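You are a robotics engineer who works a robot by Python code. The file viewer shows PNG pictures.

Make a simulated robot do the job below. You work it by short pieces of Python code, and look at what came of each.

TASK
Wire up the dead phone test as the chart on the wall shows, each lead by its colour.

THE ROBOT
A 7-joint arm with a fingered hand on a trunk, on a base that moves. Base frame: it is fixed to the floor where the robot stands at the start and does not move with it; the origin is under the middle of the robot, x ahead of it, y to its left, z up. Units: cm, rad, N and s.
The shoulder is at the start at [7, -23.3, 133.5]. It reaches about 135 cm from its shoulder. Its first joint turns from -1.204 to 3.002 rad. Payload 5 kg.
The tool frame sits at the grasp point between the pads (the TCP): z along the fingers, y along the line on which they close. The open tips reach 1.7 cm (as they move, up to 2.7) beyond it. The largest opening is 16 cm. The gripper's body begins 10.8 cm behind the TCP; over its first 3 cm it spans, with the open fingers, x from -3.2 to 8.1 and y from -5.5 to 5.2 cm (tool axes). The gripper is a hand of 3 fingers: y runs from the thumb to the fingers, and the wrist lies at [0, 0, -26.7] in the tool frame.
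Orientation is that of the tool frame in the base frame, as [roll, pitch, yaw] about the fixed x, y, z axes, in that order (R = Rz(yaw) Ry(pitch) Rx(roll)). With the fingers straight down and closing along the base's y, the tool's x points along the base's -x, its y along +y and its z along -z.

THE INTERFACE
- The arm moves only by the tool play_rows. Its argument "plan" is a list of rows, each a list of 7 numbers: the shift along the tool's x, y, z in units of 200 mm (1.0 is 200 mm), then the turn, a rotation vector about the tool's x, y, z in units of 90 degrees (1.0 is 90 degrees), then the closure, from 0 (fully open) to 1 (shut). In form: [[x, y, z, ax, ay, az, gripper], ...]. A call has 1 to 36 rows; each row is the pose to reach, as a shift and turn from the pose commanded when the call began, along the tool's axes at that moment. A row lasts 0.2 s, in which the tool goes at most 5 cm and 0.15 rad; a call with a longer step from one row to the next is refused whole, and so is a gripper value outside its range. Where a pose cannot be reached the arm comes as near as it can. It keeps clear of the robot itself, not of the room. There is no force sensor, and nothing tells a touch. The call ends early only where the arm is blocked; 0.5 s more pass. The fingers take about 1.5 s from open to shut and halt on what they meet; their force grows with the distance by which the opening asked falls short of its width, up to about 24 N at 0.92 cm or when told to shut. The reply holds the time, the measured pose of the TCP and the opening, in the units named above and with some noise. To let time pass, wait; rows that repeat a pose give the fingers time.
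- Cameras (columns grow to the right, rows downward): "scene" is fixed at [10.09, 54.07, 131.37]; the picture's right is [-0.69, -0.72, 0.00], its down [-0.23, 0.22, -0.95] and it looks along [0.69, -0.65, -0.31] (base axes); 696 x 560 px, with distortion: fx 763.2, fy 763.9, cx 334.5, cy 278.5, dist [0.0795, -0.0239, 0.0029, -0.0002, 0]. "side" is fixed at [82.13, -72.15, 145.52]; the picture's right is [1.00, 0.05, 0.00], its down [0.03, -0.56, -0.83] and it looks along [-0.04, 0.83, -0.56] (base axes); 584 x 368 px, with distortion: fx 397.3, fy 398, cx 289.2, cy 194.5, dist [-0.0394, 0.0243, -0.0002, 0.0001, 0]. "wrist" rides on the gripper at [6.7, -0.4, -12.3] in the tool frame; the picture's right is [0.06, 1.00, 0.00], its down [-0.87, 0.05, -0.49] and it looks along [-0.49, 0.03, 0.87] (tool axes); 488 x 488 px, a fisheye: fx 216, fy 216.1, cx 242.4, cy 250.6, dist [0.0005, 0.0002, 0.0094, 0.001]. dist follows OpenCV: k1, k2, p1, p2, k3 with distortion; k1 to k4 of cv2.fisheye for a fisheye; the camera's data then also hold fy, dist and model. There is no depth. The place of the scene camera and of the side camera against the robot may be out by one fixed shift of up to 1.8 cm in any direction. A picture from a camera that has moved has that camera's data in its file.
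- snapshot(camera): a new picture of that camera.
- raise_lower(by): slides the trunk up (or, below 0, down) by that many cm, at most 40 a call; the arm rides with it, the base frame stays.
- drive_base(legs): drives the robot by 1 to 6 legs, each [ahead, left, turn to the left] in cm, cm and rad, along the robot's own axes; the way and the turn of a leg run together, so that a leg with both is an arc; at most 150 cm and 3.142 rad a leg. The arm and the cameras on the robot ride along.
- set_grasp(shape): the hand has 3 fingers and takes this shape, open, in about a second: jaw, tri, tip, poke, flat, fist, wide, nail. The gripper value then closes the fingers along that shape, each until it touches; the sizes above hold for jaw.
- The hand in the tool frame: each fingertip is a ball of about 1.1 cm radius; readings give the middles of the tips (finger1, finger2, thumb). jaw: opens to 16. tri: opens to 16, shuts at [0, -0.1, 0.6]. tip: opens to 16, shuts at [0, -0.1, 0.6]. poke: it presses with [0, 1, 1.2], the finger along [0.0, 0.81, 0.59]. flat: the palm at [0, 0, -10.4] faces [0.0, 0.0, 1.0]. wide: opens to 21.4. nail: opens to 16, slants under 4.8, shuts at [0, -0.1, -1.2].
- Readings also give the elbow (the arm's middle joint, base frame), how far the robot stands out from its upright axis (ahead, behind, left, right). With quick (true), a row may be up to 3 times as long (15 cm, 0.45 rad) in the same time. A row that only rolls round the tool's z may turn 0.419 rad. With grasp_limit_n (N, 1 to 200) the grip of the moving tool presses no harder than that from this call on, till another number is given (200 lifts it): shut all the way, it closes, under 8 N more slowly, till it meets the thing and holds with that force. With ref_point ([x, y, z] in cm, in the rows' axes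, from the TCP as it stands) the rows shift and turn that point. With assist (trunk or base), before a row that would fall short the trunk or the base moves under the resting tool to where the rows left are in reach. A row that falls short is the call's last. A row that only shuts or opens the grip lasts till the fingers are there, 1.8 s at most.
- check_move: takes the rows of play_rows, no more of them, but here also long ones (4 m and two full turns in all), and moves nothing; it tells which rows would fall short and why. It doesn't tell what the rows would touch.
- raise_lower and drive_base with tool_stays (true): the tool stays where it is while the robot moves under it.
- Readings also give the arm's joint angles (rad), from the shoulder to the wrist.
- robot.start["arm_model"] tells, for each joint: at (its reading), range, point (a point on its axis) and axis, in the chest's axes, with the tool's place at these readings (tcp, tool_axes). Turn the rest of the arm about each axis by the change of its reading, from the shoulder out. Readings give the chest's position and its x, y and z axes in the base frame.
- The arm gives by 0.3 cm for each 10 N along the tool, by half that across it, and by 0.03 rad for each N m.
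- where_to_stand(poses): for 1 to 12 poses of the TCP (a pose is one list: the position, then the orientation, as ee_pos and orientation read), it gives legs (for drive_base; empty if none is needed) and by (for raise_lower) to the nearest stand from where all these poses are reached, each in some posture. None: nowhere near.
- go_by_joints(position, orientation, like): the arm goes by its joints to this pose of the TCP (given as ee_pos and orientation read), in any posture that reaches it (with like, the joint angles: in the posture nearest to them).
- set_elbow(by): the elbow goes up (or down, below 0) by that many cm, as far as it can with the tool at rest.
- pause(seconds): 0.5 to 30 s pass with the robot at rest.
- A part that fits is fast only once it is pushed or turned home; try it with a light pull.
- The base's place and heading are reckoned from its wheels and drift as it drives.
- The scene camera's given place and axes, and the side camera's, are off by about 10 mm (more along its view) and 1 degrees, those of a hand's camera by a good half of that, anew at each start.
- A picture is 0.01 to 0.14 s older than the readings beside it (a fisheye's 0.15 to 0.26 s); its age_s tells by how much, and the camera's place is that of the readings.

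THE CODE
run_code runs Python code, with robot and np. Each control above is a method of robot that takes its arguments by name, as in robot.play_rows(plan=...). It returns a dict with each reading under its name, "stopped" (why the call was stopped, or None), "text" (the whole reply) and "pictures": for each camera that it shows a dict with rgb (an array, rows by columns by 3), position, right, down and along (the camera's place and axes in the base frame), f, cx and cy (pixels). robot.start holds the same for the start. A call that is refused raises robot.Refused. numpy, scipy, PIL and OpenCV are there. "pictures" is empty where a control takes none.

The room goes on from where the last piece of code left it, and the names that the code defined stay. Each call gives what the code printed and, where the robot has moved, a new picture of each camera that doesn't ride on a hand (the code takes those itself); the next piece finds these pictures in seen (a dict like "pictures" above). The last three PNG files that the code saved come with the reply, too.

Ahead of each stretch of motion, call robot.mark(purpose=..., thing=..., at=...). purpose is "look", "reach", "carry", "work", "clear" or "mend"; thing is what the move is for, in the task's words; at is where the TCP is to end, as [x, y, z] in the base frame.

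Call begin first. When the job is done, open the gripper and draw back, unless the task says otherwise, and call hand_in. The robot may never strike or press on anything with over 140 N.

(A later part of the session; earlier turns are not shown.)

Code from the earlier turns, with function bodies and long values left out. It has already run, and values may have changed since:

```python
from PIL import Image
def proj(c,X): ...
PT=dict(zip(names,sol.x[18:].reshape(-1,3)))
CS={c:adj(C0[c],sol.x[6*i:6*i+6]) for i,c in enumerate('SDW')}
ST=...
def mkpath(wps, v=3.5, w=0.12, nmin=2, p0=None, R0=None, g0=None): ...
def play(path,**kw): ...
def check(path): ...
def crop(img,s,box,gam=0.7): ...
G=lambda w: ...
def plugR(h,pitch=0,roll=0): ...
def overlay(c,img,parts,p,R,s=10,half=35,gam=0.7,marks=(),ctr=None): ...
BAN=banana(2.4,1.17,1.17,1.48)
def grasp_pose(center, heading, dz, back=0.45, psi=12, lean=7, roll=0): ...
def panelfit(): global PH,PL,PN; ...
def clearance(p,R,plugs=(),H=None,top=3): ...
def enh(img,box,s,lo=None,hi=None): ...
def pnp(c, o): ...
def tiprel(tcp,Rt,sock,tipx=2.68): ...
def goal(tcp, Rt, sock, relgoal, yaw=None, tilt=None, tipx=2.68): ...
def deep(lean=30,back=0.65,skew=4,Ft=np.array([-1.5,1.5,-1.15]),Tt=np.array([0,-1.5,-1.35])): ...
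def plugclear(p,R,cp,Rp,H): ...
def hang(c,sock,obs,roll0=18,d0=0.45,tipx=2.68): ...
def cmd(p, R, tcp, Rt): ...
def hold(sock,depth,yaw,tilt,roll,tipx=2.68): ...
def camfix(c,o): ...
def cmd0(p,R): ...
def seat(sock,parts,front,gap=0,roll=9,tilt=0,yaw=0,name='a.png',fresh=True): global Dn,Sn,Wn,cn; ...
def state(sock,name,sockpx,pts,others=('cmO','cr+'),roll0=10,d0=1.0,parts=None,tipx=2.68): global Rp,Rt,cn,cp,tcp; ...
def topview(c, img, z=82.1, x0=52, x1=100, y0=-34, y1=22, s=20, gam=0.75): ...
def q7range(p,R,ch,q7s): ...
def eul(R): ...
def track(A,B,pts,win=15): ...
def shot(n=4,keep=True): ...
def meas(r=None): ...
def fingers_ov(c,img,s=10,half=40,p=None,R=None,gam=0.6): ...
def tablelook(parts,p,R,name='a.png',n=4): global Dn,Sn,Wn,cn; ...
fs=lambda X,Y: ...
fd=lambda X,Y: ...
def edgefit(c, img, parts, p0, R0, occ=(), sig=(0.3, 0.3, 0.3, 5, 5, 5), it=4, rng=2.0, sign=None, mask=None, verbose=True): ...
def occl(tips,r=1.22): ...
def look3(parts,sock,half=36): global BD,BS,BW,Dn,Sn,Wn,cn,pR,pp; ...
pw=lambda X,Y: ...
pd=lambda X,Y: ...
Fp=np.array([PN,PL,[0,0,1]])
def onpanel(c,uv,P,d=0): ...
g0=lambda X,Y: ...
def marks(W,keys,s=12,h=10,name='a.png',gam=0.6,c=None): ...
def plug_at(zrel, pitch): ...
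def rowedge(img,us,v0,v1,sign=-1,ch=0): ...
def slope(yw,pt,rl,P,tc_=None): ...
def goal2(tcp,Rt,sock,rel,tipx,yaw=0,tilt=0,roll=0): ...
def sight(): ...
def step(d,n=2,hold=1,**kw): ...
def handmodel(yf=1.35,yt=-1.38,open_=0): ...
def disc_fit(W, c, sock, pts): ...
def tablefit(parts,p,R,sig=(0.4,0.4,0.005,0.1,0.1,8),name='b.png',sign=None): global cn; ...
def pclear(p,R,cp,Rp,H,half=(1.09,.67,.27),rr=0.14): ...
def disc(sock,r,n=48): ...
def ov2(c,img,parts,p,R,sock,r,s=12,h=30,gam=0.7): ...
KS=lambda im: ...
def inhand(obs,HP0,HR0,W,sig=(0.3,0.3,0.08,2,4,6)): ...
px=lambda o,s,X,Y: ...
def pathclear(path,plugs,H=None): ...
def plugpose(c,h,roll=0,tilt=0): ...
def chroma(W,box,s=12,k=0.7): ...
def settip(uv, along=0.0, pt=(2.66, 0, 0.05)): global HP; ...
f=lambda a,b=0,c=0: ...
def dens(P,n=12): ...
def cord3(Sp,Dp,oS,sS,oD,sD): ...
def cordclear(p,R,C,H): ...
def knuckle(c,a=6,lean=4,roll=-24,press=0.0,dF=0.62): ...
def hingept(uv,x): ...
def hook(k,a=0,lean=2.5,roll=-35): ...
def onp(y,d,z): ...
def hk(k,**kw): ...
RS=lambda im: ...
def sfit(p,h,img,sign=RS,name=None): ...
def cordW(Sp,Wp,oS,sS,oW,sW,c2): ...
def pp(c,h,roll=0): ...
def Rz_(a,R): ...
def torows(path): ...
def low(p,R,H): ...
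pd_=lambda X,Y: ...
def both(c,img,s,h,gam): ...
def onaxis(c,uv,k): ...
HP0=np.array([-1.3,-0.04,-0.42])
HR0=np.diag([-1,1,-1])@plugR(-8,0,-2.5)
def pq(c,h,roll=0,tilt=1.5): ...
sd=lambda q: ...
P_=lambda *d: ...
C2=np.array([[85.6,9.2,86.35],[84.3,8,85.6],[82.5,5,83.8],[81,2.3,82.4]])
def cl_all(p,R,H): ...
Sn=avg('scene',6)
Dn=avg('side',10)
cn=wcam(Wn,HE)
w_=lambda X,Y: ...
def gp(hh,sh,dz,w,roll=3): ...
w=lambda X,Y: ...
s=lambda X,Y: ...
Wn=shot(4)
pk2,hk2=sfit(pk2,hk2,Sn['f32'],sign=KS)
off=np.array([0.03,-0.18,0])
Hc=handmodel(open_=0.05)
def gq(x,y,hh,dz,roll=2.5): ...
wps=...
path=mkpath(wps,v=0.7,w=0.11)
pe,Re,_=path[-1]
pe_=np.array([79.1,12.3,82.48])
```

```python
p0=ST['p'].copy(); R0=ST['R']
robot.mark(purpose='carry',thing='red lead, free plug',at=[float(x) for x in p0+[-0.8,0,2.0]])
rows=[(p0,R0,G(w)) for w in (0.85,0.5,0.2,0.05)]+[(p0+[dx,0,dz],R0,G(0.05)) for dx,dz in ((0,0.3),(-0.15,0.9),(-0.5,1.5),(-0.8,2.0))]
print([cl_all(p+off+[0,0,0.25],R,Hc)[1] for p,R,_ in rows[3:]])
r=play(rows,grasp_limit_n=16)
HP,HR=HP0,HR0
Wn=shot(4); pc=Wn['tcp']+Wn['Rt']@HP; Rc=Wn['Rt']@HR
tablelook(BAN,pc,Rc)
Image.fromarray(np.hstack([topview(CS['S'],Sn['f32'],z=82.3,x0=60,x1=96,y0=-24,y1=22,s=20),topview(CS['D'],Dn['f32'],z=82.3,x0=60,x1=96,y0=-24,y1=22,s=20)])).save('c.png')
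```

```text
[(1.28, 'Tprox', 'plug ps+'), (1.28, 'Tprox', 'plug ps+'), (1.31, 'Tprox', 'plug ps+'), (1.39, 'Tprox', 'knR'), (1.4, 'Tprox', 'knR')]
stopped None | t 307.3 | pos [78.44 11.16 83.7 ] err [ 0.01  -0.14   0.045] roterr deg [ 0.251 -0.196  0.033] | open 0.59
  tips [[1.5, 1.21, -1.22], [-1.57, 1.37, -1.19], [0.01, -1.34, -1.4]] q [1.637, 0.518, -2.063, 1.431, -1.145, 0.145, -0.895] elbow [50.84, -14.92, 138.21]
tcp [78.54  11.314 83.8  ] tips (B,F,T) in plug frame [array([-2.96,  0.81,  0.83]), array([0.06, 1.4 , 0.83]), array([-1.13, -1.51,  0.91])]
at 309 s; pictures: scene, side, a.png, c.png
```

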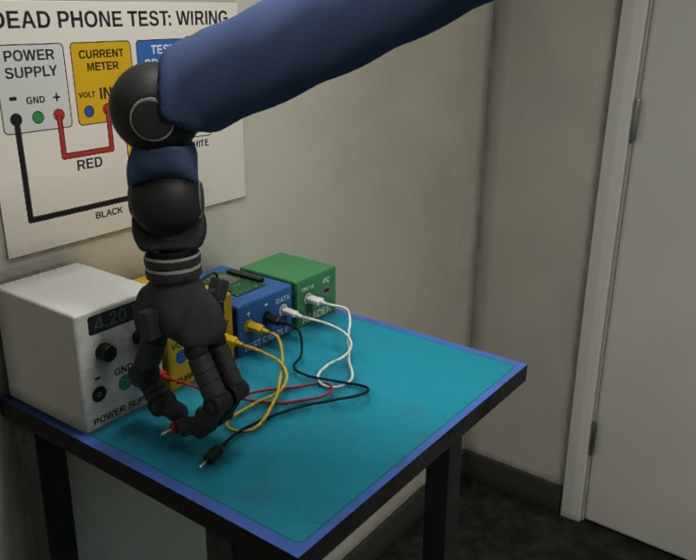

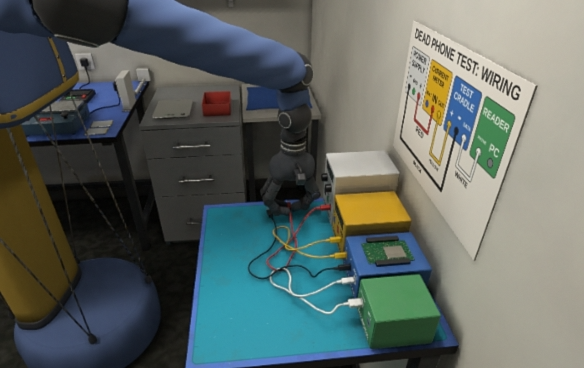

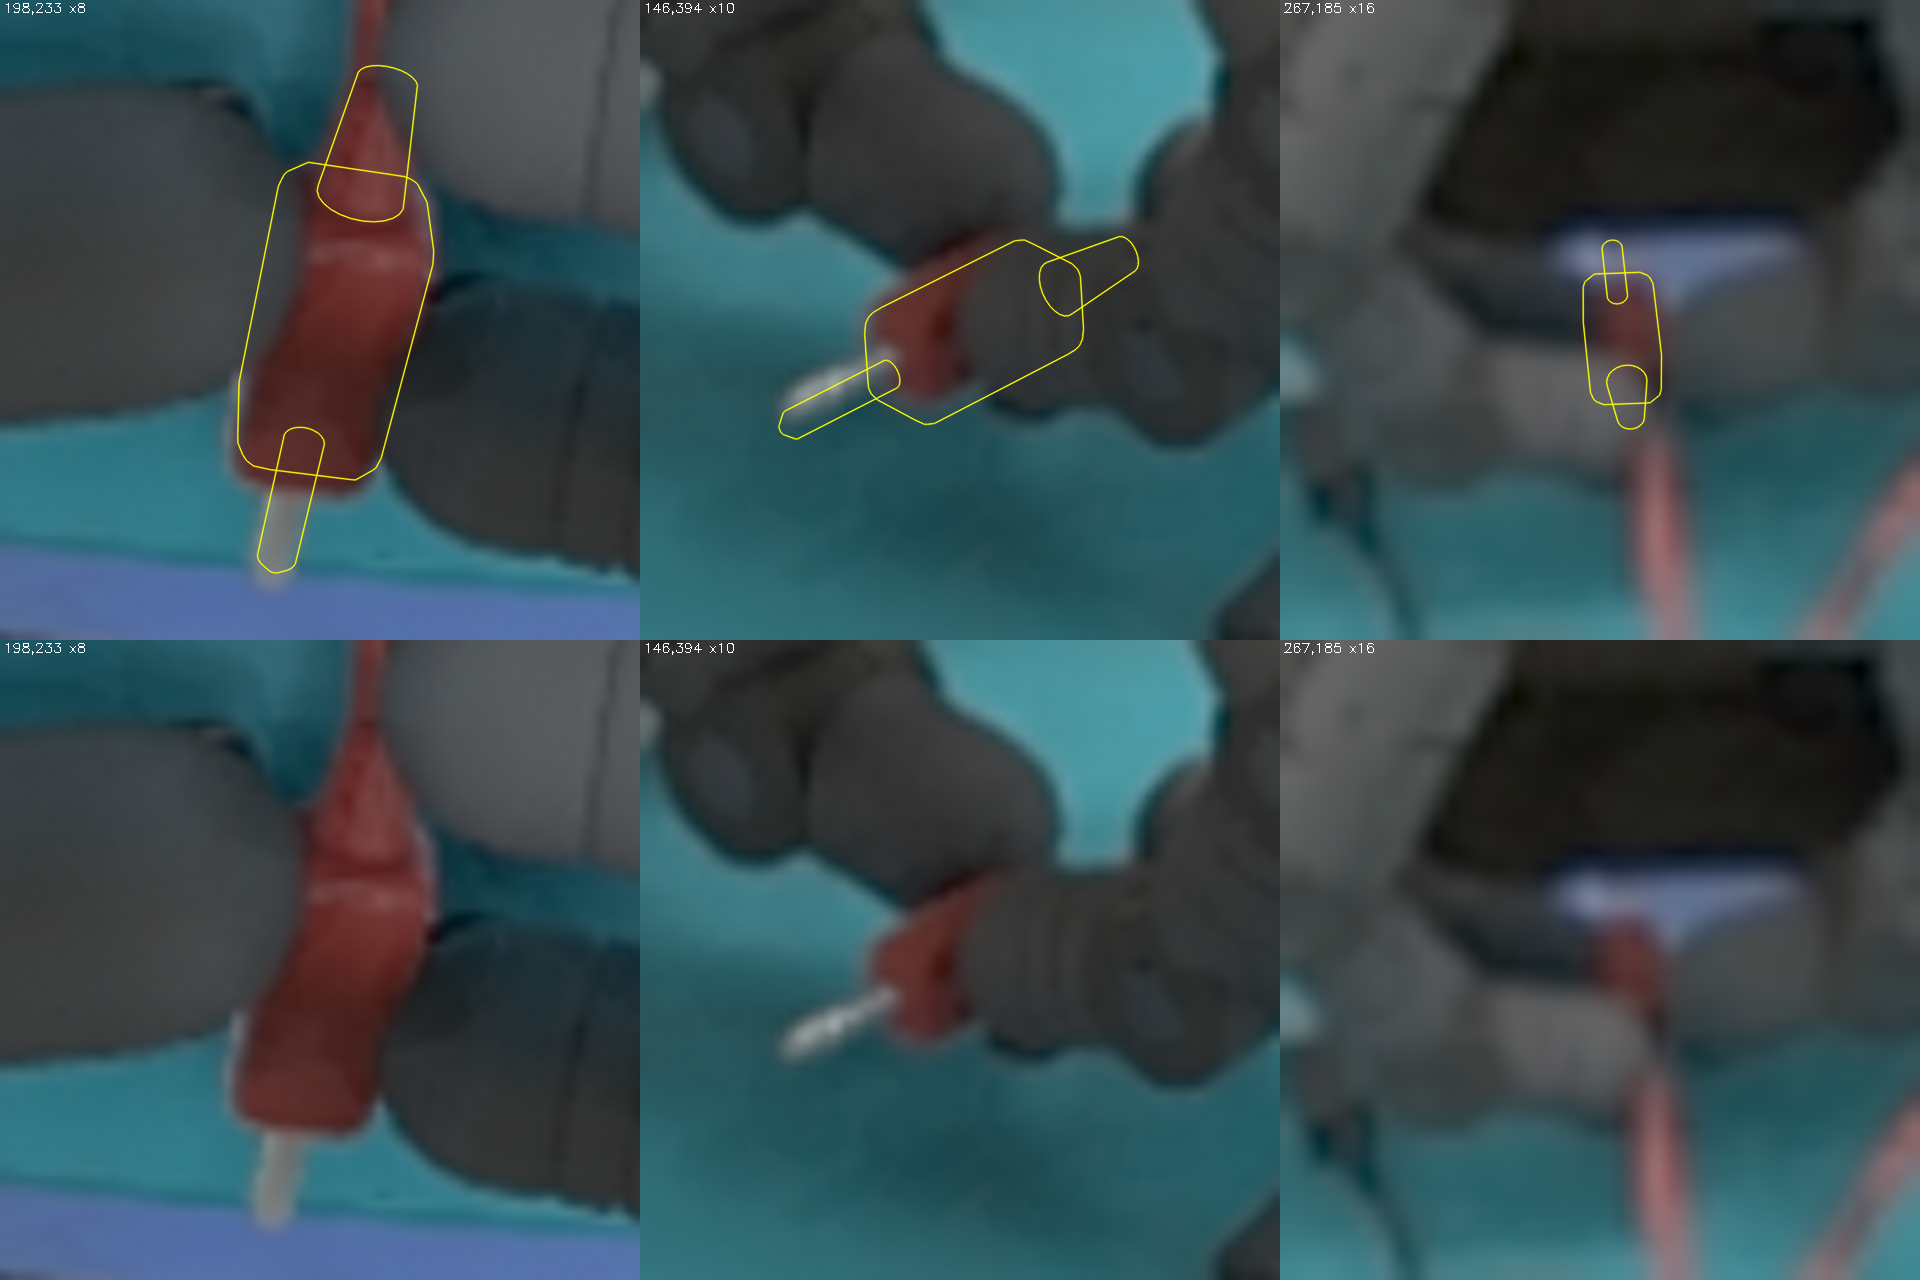

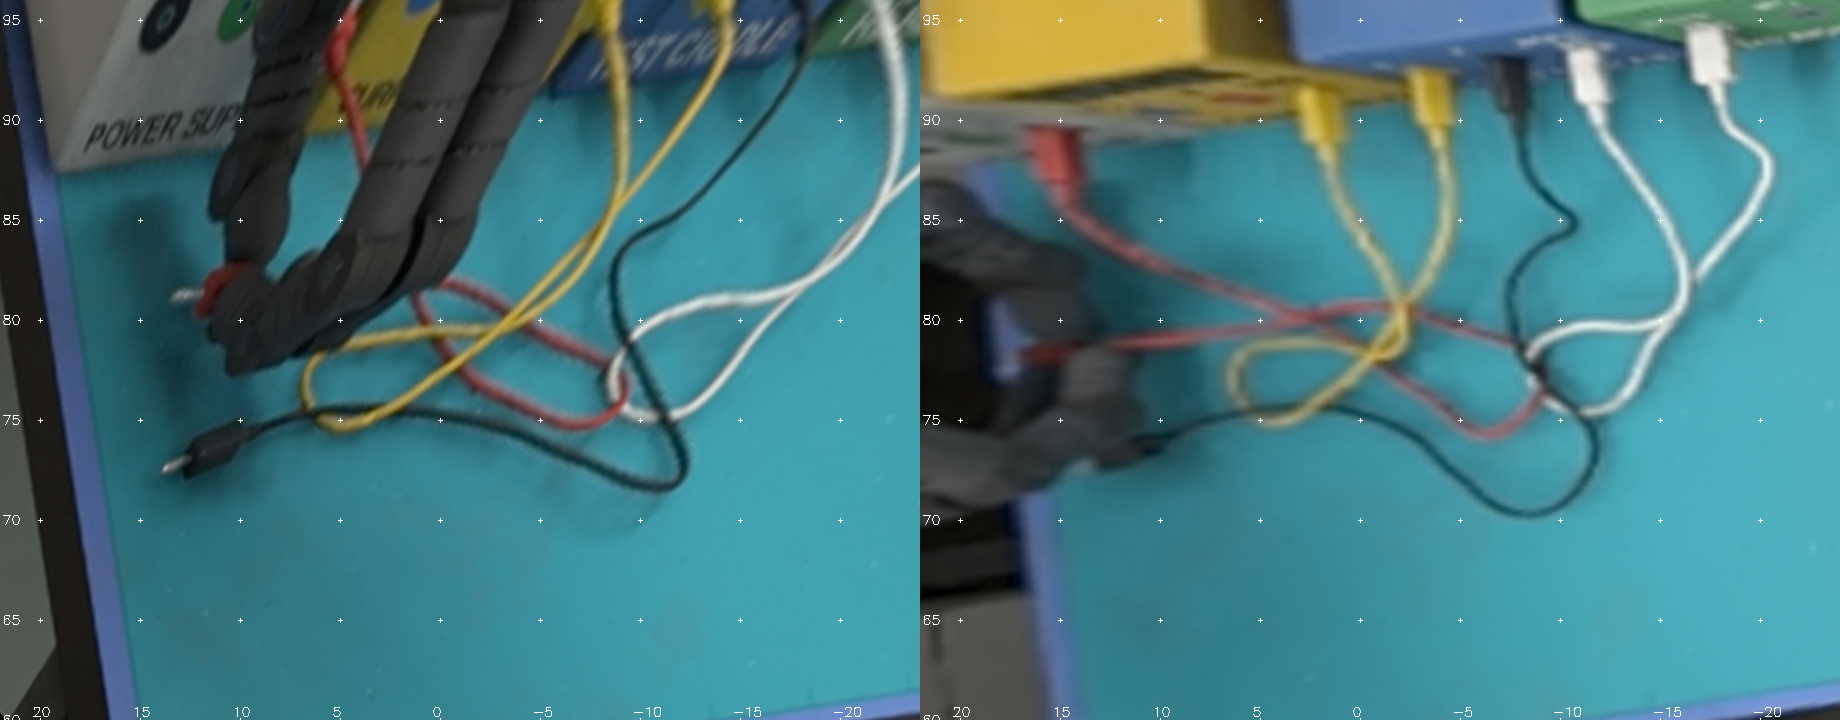

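```python
w=lambda X,Y:px((198,233),8,X,Y); s=lambda X,Y:px((146,394),10,X-640,Y)
obs=[(cn,(2.66,0,0.05),w(272,587),0.3),(cn,(1.9,0,0),w(281,512),[0.2,3]),(cn,(-2.2,0,0),w(371,85),[0.6,3]),(CS['S'],(2.66,0,0),s(784,416),0.5),(CS['S'],(1.2,0,0),s(892,358),0.6)]
HP,HR=inhand(obs,HP0,HR0,Wn,sig=(0.3,0.15,0.12,0.1,4,4))
sk=PT['cmI']; PLG=('cmO','ps+','cr+')
for tilt in(0,3,6,9):
  for roll in(-18,-21,-24,-27,-30):
    print(tilt,roll,clearance(*hold(sk,1.3,0,tilt,roll),plugs=PLG,H=handmodel(open_=0.05),top=4),[x for x in clearance(*hold(sk,1.0,0,tilt,roll),plugs=PLG,H=handmodel(open_=0.45),top=12) if 'cmO' in x[2]][:1])
```

```text
HP [-1.312 -0.126 -0.531] yaw -6.9 tilt 2.1 roll -2.5 res [-0.9 -0.6  1.1  0.2 -0.2 -0.2 -0.9 -1.  -1.3  0.5]
0 -18 [(-0.74, 'palm', 'ps'), (-0.18, 'Fprox', 'ps'), (0.02, 'Tprox', 'cm'), (0.06, 'Tdist', 'plug cmO')] [(0.04, 'Tdist', 'plug cmO')]
0 -21 [(-0.79, 'palm', 'ps'), (-0.18, 'Fprox', 'ps'), (0.07, 'Tprox', 'cm'), (0.19, 'Fdist', 'cm')] [(0.2, 'Tdist', 'plug cmO')]
0 -24 [(-0.79, 'palm', 'ps'), (-0.18, 'Fprox', 'ps'), (-0.08, 'Fprox', 'knR'), (0.14, 'Tprox', 'cm')] [(0.36, 'Tdist', 'plug cmO')]
0 -27 [(-0.87, 'palm', 'ps'), (-0.39, 'Fprox', 'knR'), (-0.18, 'Fprox', 'ps'), (0.17, 'Tprox', 'cm')] [(0.51, 'Tdist', 'plug cmO')]
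0 -30 [(-1.05, 'palm', 'ps'), (-0.73, 'Fprox', 'knR'), (-0.18, 'Fprox', 'ps'), (-0.15, 'Fprox', 'plug ps+')] []
3 -18 [(-0.2, 'palm', 'ps'), (-0.05, 'Tdist', 'plug cmO'), (0.2, 'Fdist', 'cm'), (0.24, 'Tmid', 'plug cmO')] [(-0.08, 'Tdist', 'plug cmO')]
3 -21 [(-0.25, 'palm', 'ps'), (0.11, 'Tdist', 'plug cmO'), (0.2, 'Fdist', 'cm'), (0.3, 'Fprox', 'knR')] [(0.08, 'Tdist', 'plug cmO')]
3 -24 [(-0.27, 'palm', 'ps'), (0.01, 'Fprox', 'knR'), (0.19, 'Fdist', 'cm'), (0.27, 'Tdist', 'plug cmO')] [(0.24, 'Tdist', 'plug cmO')]
3 -27 [(-0.39, 'palm', 'ps'), (-0.3, 'Fprox', 'knR'), (0.15, 'Fprox', 'plug ps+'), (0.19, 'Fdist', 'cm')] [(0.4, 'Tdist', 'plug cmO')]
3 -30 [(-0.59, 'Fprox', 'knR'), (-0.52, 'palm', 'ps'), (-0.23, 'Fprox', 'plug ps+'), (-0.18, 'Fmid', 'plug ps+')] [(0.56, 'Tdist', 'plug cmO')]
6 -18 [(-0.17, 'Tdist', 'plug cmO'), (0.12, 'Tmid', 'plug cmO'), (0.21, 'Fdist', 'cm'), (0.23, 'Tdist', 'relief cmO')] [(-0.19, 'Tdist', 'plug cmO')]
6 -21 [(-0.01, 'Tdist', 'plug cmO'), (0.2, 'Fdist', 'cm'), (0.29, 'palm', 'ps'), (0.3, 'Tmid', 'plug cmO')] [(-0.02, 'Tdist', 'plug cmO')]
6 -24 [(0.14, 'Fprox', 'knR'), (0.16, 'Tdist', 'plug cmO'), (0.19, 'Fdist', 'cm'), (0.25, 'palm', 'ps')] [(0.14, 'Tdist', 'plug cmO')]
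6 -27 [(-0.15, 'Fprox', 'knR'), (0.08, 'Fprox', 'plug ps+'), (0.12, 'palm', 'ps'), (0.13, 'Fmid', 'plug ps+')] [(0.3, 'Tdist', 'plug cmO')]
6 -30 [(-0.39, 'Fprox', 'knR'), (-0.32, 'Fprox', 'plug ps+'), (-0.27, 'Fmid', 'plug ps+'), (-0.0, 'palm', 'ps')] [(0.46, 'Tdist', 'plug cmO')]
9 -18 [(-0.28, 'Tdist', 'plug cmO'), (-0.01, 'Tmid', 'plug cmO'), (0.11, 'Tdist', 'relief cmO'), (0.21, 'Fdist', 'cm')] [(-0.3, 'Tdist', 'plug cmO')]
9 -21 [(-0.12, 'Tdist', 'plug cmO'), (0.18, 'Tmid', 'plug cmO'), (0.19, 'Fdist', 'cm'), (0.27, 'Fmid', 'cm')] [(-0.13, 'Tdist', 'plug cmO')]
9 -24 [(0.05, 'Tdist', 'plug cmO'), (0.18, 'Fdist', 'cm'), (0.24, 'Fmid', 'cm'), (0.3, 'Fprox', 'knR')] [(0.04, 'Tdist', 'plug cmO')]
9 -27 [(-0.01, 'Fprox', 'plug ps+'), (0.04, 'Fmid', 'plug ps+'), (0.05, 'Fprox', 'knR'), (0.17, 'Fdist', 'cm')] [(0.2, 'Tdist', 'plug cmO')]
9 -30 [(-0.4, 'Fprox', 'plug ps+'), (-0.35, 'Fmid', 'plug ps+'), (-0.17, 'Fprox', 'knR'), (0.05, 'Fprox', 'relief ps+')] [(0.36, 'Tdist', 'plug cmO')]
at 309 s; pictures: none, as the robot has not moved
```

```python
def score(cl): return min(c[0]-(0.2 if c[2].startswith('kn') else -0.1 if c[2]=='plug cmO' else 0) for c in cl)
res=[]
for yaw in(0,2,3.5):
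 for tilt in(1,2.5,4):
  for roll in(-19,-21,-23,-25):
    cl=clearance(*hold(sk,0.85,yaw,tilt,roll),plugs=PLG,H=handmodel(open_=0.05),top=5); res.append((round(score(cl),2),yaw,tilt,roll,cl))
for r_ in sorted(res,reverse=True)[:8]: print(r_)
def hold2(gap,yaw,tilt,roll,hp):
    c=sk-PN*(1.2+gap); R=plugR(PH+yaw,tilt,roll)@HR.T; return c-R@hp,R
res=[]
for hx in(-1.55,-1.7):
 for yaw in(0,3,6,9):
  for tilt in(2,4,6,8):
   for roll in(-21,-23,-25,-27):
    cl=clearance(*hold2(0.05,yaw,tilt,roll,np.array([hx,-0.13,-0.53])),plugs=PLG,H=handmodel(open_=0.05),top=5); res.append((round(score(cl),2),hx,yaw,tilt,roll,cl))
for r_ in sorted(res,reverse=True)[:8]: print(r_)
for r_ in sorted([q for q in res if q[2]<=3 and q[3]<=4],reverse=True)[:4]: print(r_)
```

```text
(0.36, 3.5, 2.5, -25, [(0.26, 'Tdist', 'plug cmO'), (0.45, 'Fprox', 'plug ps+'), (0.48, 'palm', 'ps'), (0.54, 'Tprox', 'cm'), (0.58, 'Fmid', 'plug ps+')])
(0.3, 3.5, 4, -25, [(0.2, 'Tdist', 'plug cmO'), (0.42, 'Fprox', 'plug ps+'), (0.54, 'Fmid', 'plug ps+'), (0.6, 'Tmid', 'plug cmO'), (0.61, 'Tdist', 'relief cmO')])
(0.3, 2, 2.5, -23, [(0.2, 'Tdist', 'plug cmO'), (0.36, 'palm', 'ps'), (0.52, 'Fprox', 'knR'), (0.55, 'Tmid', 'plug cmO'), (0.6, 'Tdist', 'relief cmO')])
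(0.29, 3.5, 1, -23, [(0.23, 'Tdist', 'plug cmO'), (0.29, 'palm', 'ps'), (0.33, 'Tprox', 'cm'), (0.61, 'Fprox', 'knR'), (0.61, 'Tmid', 'plug cmO')])
(0.29, 2, 4, -25, [(0.24, 'Tdist', 'plug cmO'), (0.4, 'Fprox', 'plug ps+'), (0.48, 'Fmid', 'plug ps+'), (0.49, 'Fprox', 'knR'), (0.57, 'palm', 'ps')])
(0.26, 3.5, 2.5, -23, [(0.16, 'Tdist', 'plug cmO'), (0.49, 'Tprox', 'cm'), (0.55, 'Tmid', 'plug cmO'), (0.56, 'palm', 'ps'), (0.57, 'Tdist', 'relief cmO')])
(0.24, 2, 4, -23, [(0.14, 'Tdist', 'plug cmO'), (0.49, 'Tmid', 'plug cmO'), (0.54, 'Tdist', 'relief cmO'), (0.62, 'Fprox', 'knR'), (0.62, 'palm', 'ps')])
(0.23, 3.5, 1, -25, [(0.23, 'palm', 'ps'), (0.33, 'Tdist', 'plug cmO'), (0.41, 'Tprox', 'cm'), (0.48, 'Fprox', 'knR'), (0.48, 'Fprox', 'plug ps+')])
(0.39, -1.7, 3, 6, -25, [(0.29, 'Tdist', 'plug cmO'), (0.52, 'Fprox', 'plug ps+'), (0.53, 'Fdist', 'cm'), (0.56, 'Fmid', 'plug ps+'), (0.59, 'Fprox', 'knR')])
(0.37, -1.55, 6, 6, -25, [(0.27, 'Tdist', 'plug cmO'), (0.42, 'Tprox', 'cm'), (0.47, 'Fdist', 'cm'), (0.53, 'Fprox', 'plug ps+'), (0.61, 'Fmid', 'plug ps+')])
(0.36, -1.7, 6, 4, -25, [(0.3, 'Tdist', 'plug cmO'), (0.36, 'Tprox', 'cm'), (0.53, 'Fprox', 'plug ps+'), (0.62, 'Fdist', 'cm'), (0.66, 'Fmid', 'plug ps+')])
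(0.35, -1.55, 3, 8, -25, [(0.25, 'Tdist', 'plug cmO'), (0.38, 'Fdist', 'cm'), (0.48, 'Fprox', 'plug ps+'), (0.52, 'Fmid', 'plug ps+'), (0.55, 'Fmid', 'cm')])
(0.35, -1.7, 6, 6, -25, [(0.25, 'Tdist', 'plug cmO'), (0.53, 'Fprox', 'plug ps+'), (0.56, 'Tprox', 'cm'), (0.62, 'Fdist', 'cm'), (0.66, 'Fmid', 'plug ps+')])
(0.34, -1.7, 3, 8, -25, [(0.24, 'Tdist', 'plug cmO'), (0.5, 'Fprox', 'plug ps+'), (0.53, 'Fdist', 'cm'), (0.54, 'Fmid', 'plug ps+'), (0.63, 'Tmid', 'plug cmO')])
(0.33, -1.7, 9, 6, -25, [(0.23, 'Tdist', 'plug cmO'), (0.34, 'Tprox', 'cm'), (0.55, 'Fprox', 'plug ps+'), (0.6, 'Tmid', 'cm'), (0.65, 'Tdist', 'relief cmO')])
(0.32, -1.55, 6, 8, -25, [(0.22, 'Tdist', 'plug cmO'), (0.47, 'Fdist', 'cm'), (0.54, 'Fprox', 'plug ps+'), (0.61, 'Fmid', 'plug ps+'), (0.62, 'Tprox', 'cm')])
(0.32, -1.7, 3, 4, -23, [(0.22, 'Tdist', 'plug cmO'), (0.51, 'Tprox', 'cm'), (0.54, 'Fdist', 'cm'), (0.56, 'palm', 'ps'), (0.59, 'Fprox', 'knR')])
(0.27, -1.55, 3, 4, -23, [(0.23, 'Tdist', 'plug cmO'), (0.37, 'Tprox', 'cm'), (0.39, 'Fdist', 'cm'), (0.41, 'palm', 'ps'), (0.47, 'Fprox', 'knR')])
(0.25, -1.7, 3, 4, -25, [(0.33, 'Tdist', 'plug cmO'), (0.45, 'Fprox', 'knR'), (0.5, 'palm', 'ps'), (0.52, 'Fprox', 'plug ps+'), (0.53, 'Fdist', 'cm')])
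(0.22, -1.55, 3, 4, -21, [(0.12, 'Tdist', 'plug cmO'), (0.32, 'Tprox', 'cm'), (0.39, 'Fdist', 'cm'), (0.41, 'palm', 'ps'), (0.48, 'Tmid', 'plug cmO')])
at 309 s; pictures: none, as the robot has not moved
```

```python
ROLL=-23; TILT=2.5; YAW=2.5
off=np.array([-0.05,-0.05,0.2]); g=ST['g']
def pq(c,h,roll=0,tilt=2.1):
    p,R=plugpose(c,h,roll,tilt); return p-off,R,g
pf,Rf=hold(sk,-1.4,YAW,TILT,ROLL)
wps=[pq([76.8,11.2,86.8],90),pq([77.0,6.5,88.8],58,-4),pq([79.3,1.5,88.8],25,-15),pq([82.8,-0.4,87.6],13,-21),(pf-off+[-0.05,-0.1,0.15],Rf,g)]
path=mkpath(wps,v=2.0,w=0.115); print(len(path))
print([min([x for x in clearance(p+off,R,plugs=PLG,H=Hc,top=14) if x[2]!='table']) for p,R,_ in path]); print([cordclear(p+off,R,C2,Hc)[0][0] for p,R,_ in path]); check(path)
```

```text
19
[(1.55, 'Tprox', 'knR'), (2.19, 'Tmid', 'relief ps+'), (2.63, 'Tmid', 'relief ps+'), (3.11, 'Tmid', 'relief ps+'), (3.54, 'Tmid', 'relief ps+'), (4.21, 'Tmid', 'relief ps+'), (5.12, 'Tmid', 'relief ps+'), (6.12, 'Tmid', 'relief ps+'), (6.77, 'Tprox', 'cm'), (7.22, 'Tprox', 'cm'), (7.11, 'Tmid', 'relief cmO'), (6.59, 'Tmid', 'relief cmO'), (6.2, 'Tmid', 'relief cmO'), (5.92, 'Tmid', 'relief cmO'), (4.92, 'Tmid', 'relief cmO'), (3.55, 'Tmid', 'relief cmO'), (2.13, 'Tmid', 'relief cmO'), (1.0, 'Tdist', 'relief cmO'), (0.62, 'Tdist', 'relief cmO')]
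[2.53, 2.68, 2.83, 3.27, 3.67, 4.1, 4.57, 5.05, 5.53, 6.0, 6.27, 5.86, 5.52, 5.29, 4.02, 2.53, 2.0, 1.71, 1.53]
every row is in reach
fingertips at the last pose, as now bent (base frame): [[83.5, 0.3, 86.6], [86.3, 1.4, 86.4], [85.7, -1.5, 87.6]]
at 312 s; pictures: scene, side
```

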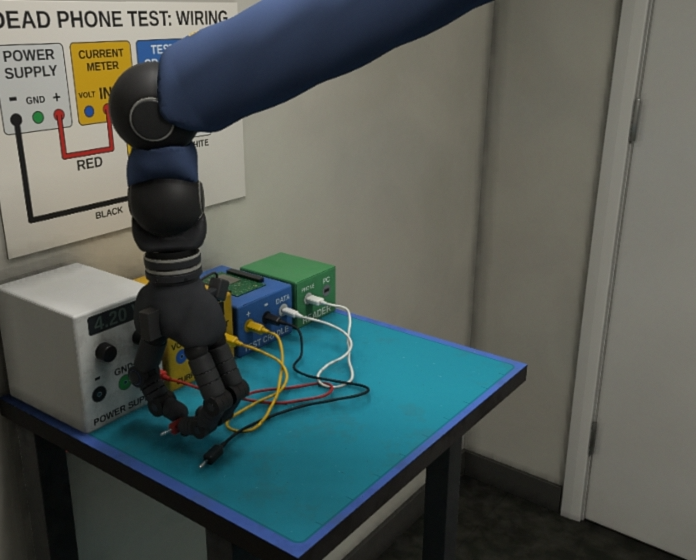

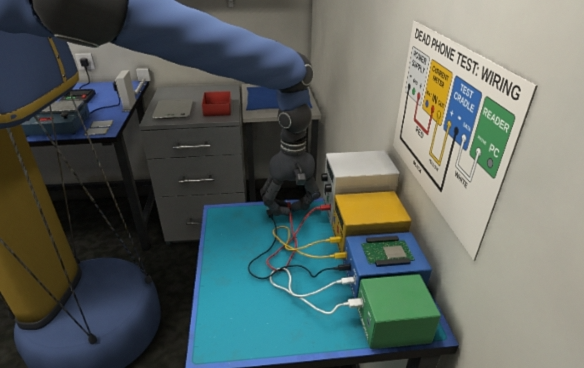

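```python
robot.mark(purpose='carry',thing='red lead, plug to the meter IN socket',at=[float(x) for x in path[-1][0]])
r=play(path)
look3(BAN,sk)
m=marks(Wn,['cmI','cmV'],s=14,h=12,name='c.png')
im=np.array(Image.open('c.png')); full=crop(Wn['f32'],2.5,(0,0,488,488)); pad=np.zeros((full.shape[0],im.shape[1],3),np.uint8); pad[:im.shape[0]]=im; Image.fromarray(np.hstack([pad,full])).save('c.png')
```

```text
stopped None | t 316.5 | pos [85.2  -0.37 85.91] err [-0.024  0.006  0.294] roterr deg [ 0.089 -0.258 -0.119] | open 0.29
  tips [[1.53, 1.01, -1.21], [-1.54, 1.28, -1.2], [-0.06, -1.36, -1.32]] q [1.63, 0.469, -2.072, 1.276, -1.328, -0.117, 0.525] elbow [51.67, -12.25, 137.51]
tcp [85.26  -0.402 85.821] boxes [197 261 269 333] [310 211 346 247]
at 317 s; pictures: scene, side, a.png, o.png, c.png
```

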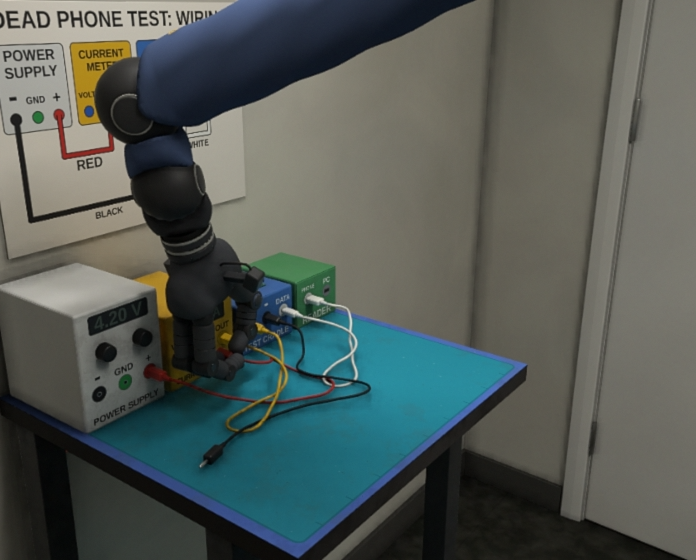

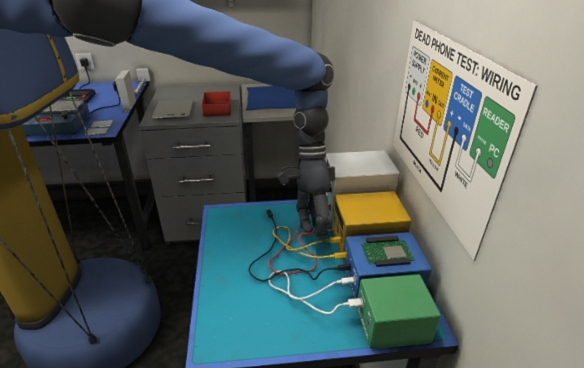

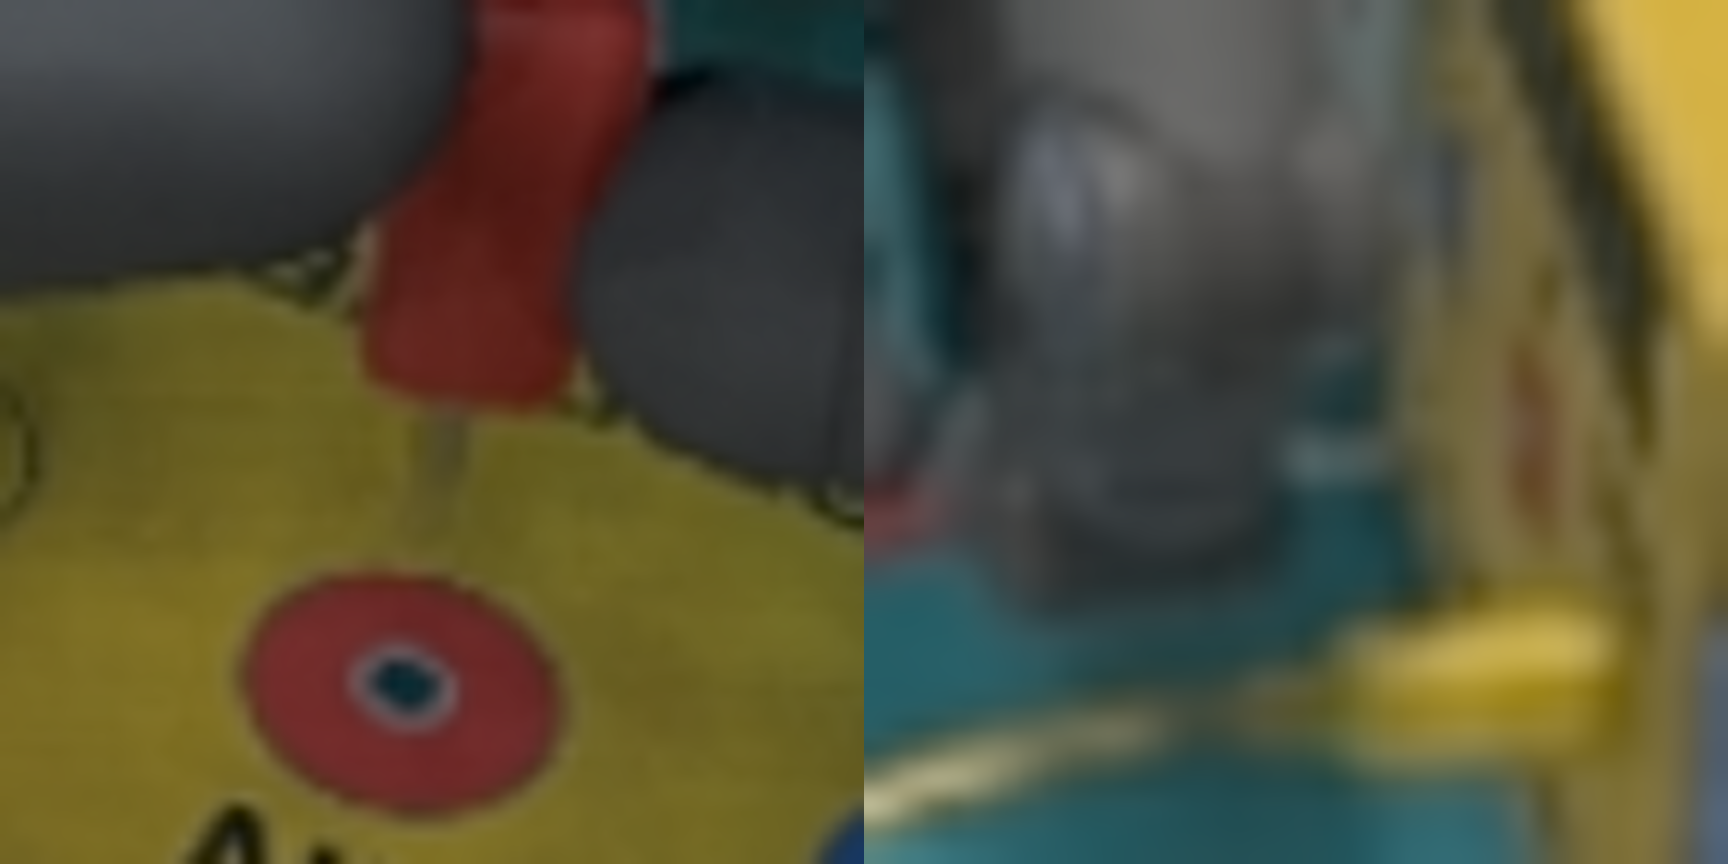

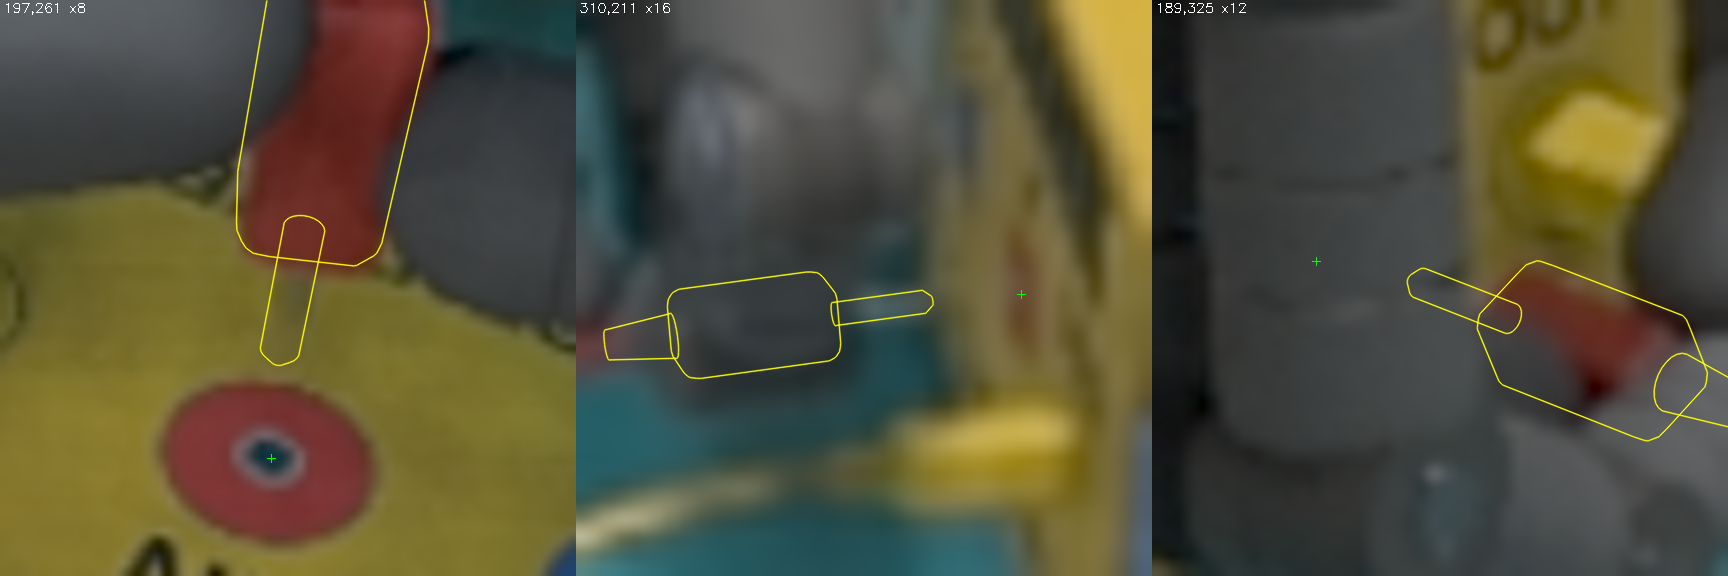

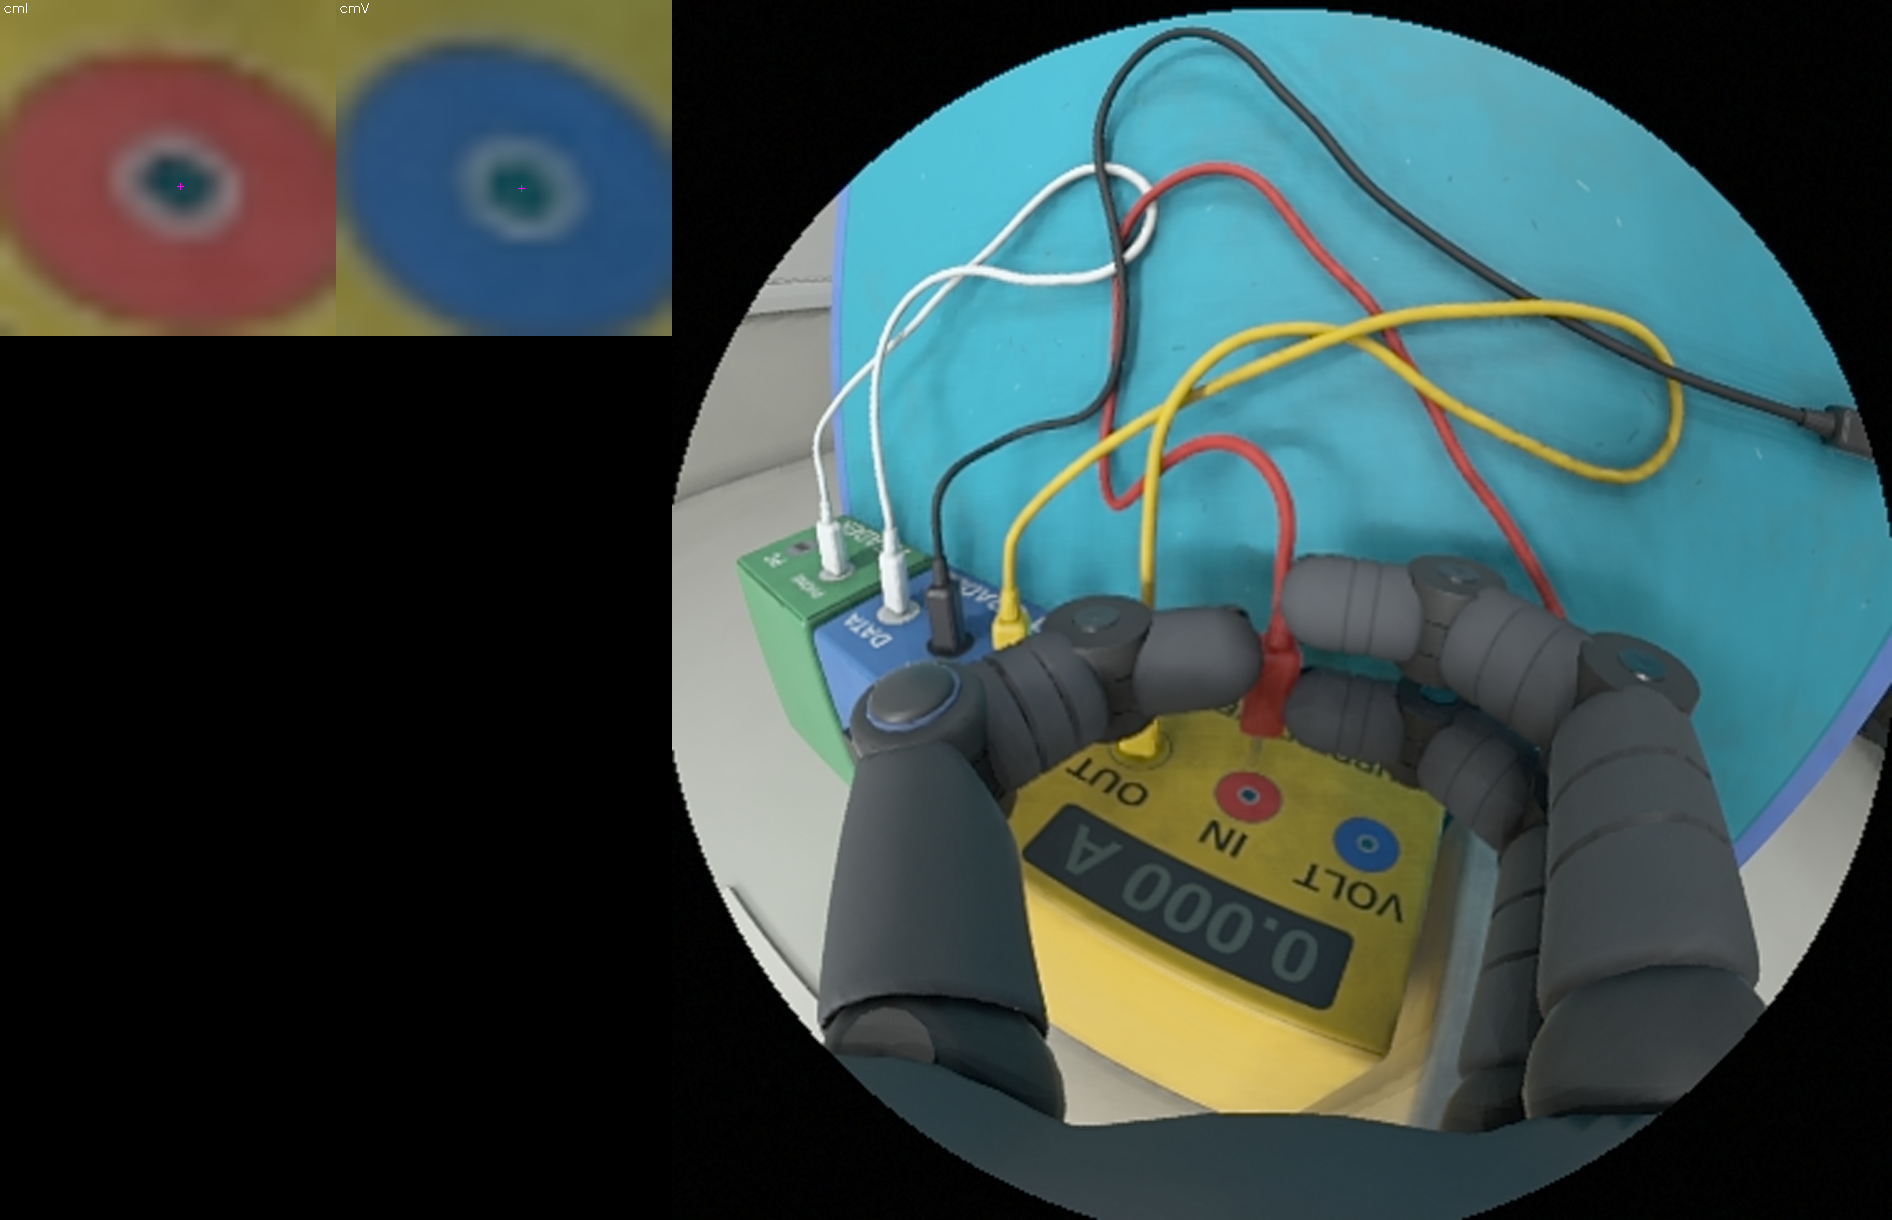

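```python
cn,tcp,Rt=camfix(Wn,{'cmI':m('cmI',178,183),'cmV':m('cmV',521,189)})
settip(pw(427,545),along=0.0)
rel=tiprel(tcp,Rt,sk); s_=sight(); print(s_)
print('pin mid',sd(tcp+Rt@(HP+HR@[2.05,0,0])),'tip',sd(tcp+Rt@(HP+HR@[2.68,0,0])),'cmI',sd(PT['cmI']))
pc=tcp+Rt@HP; Rc=Rt@HR
Image.fromarray(np.hstack([overlay(cn,Wn['f32'],BAN,pc,Rc,10,36,0.7,marks=[sk],ctr=(pc+sk)/2),overlay(CS['S'],Sn['f32'],BAN,pc,Rc,18,20,0.5,marks=[sk]),chroma(Wn,BW,10,1.0)[:720,100:600]])).save('a.png')
```

```text
shift [ 0.017  0.009 -0.01 ] res [ 0.2  0.4 -0.2 -0.4]
HP [-1.32  -0.067 -0.538]
tip rel (in,left,up) [-1.359 -0.072  0.086] yaw 2.6 tilt 2.7
[ 0.712 -0.157 -0.684]
pin mid [1336.  457.] tip [1398.  449.] cmI [1532.  442.]
at 317 s; pictures: a.png
```

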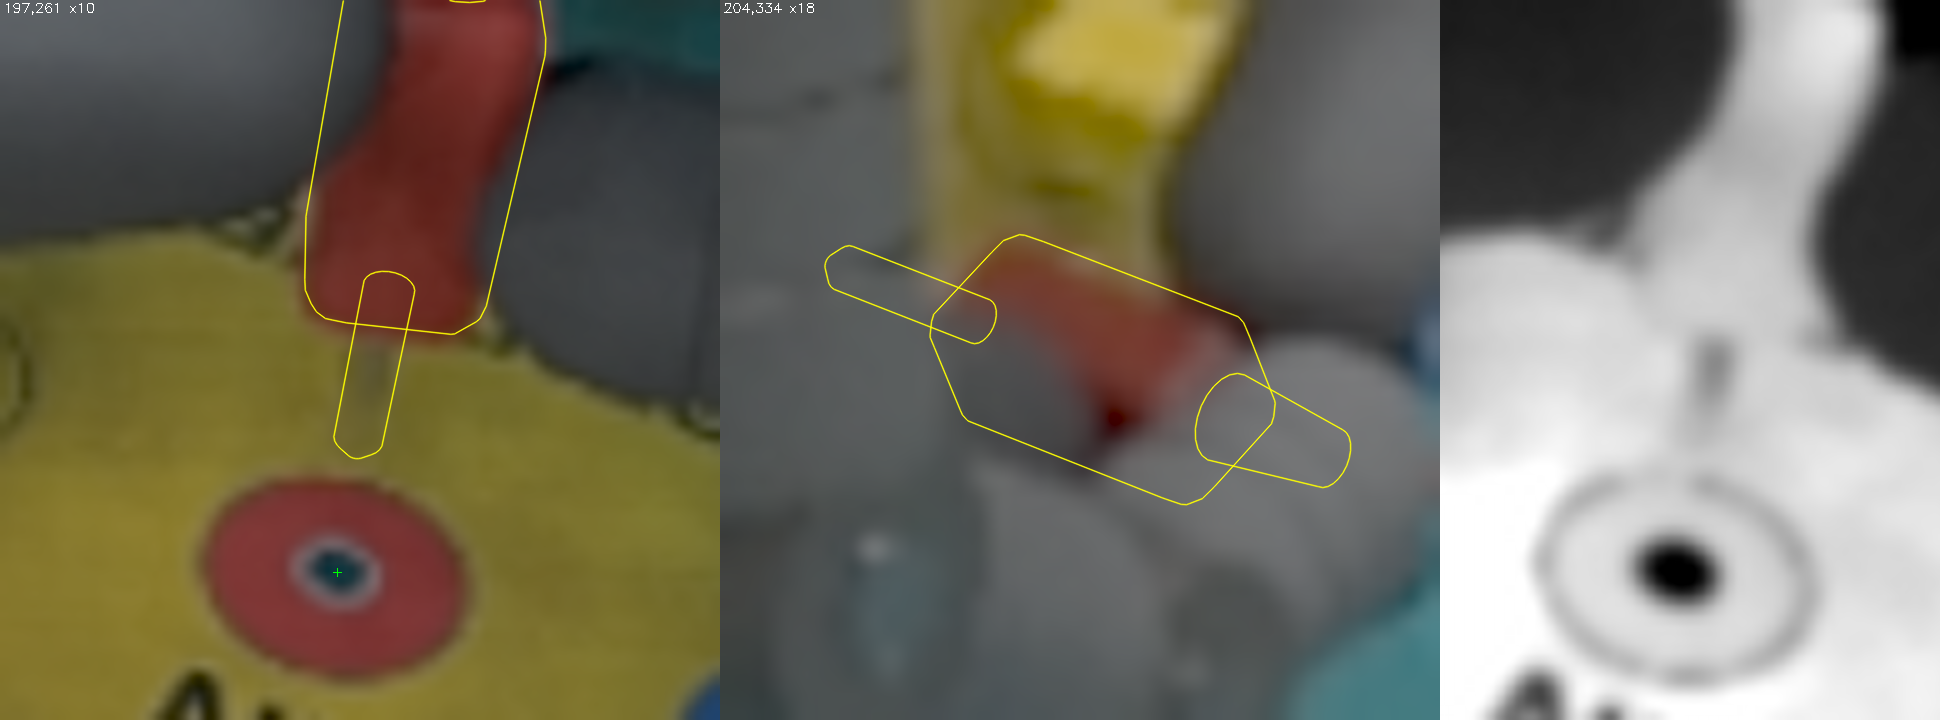

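```python
d_=np.array([1.1,0.085,0.0])
robot.mark(purpose='carry',thing='red lead, plug to the meter IN socket',at=[float(x) for x in ST['p']+Fp.T@d_])
r=step(d_,n=3)
look3(BAN,sk)
u=proj(CS['S'],np.array([87,6,91.]))[0].astype(int); Image.fromarray(crop(Sn['f32'],8,(u[0]-70,u[1]-85,u[0]+90,u[1]+60),0.55)).save('c.png')
```

```text
stopped None | t 317.5 | pos [86.31 -0.16 85.84] err [ 0.012 -0.035  0.224] roterr deg [ 0.089 -0.258 -0.119] | open 0.29
  tips [[1.53, 1.01, -1.21], [-1.54, 1.28, -1.2], [-0.06, -1.36, -1.32]] q [1.625, 0.452, -2.072, 1.236, -1.328, -0.106, 0.506] elbow [52.08, -11.5, 137.53]
tcp [86.353 -0.277 85.761] boxes [199 256 271 328] [313 211 349 247]
at 318 s; pictures: scene, side, a.png, o.png, c.png
```

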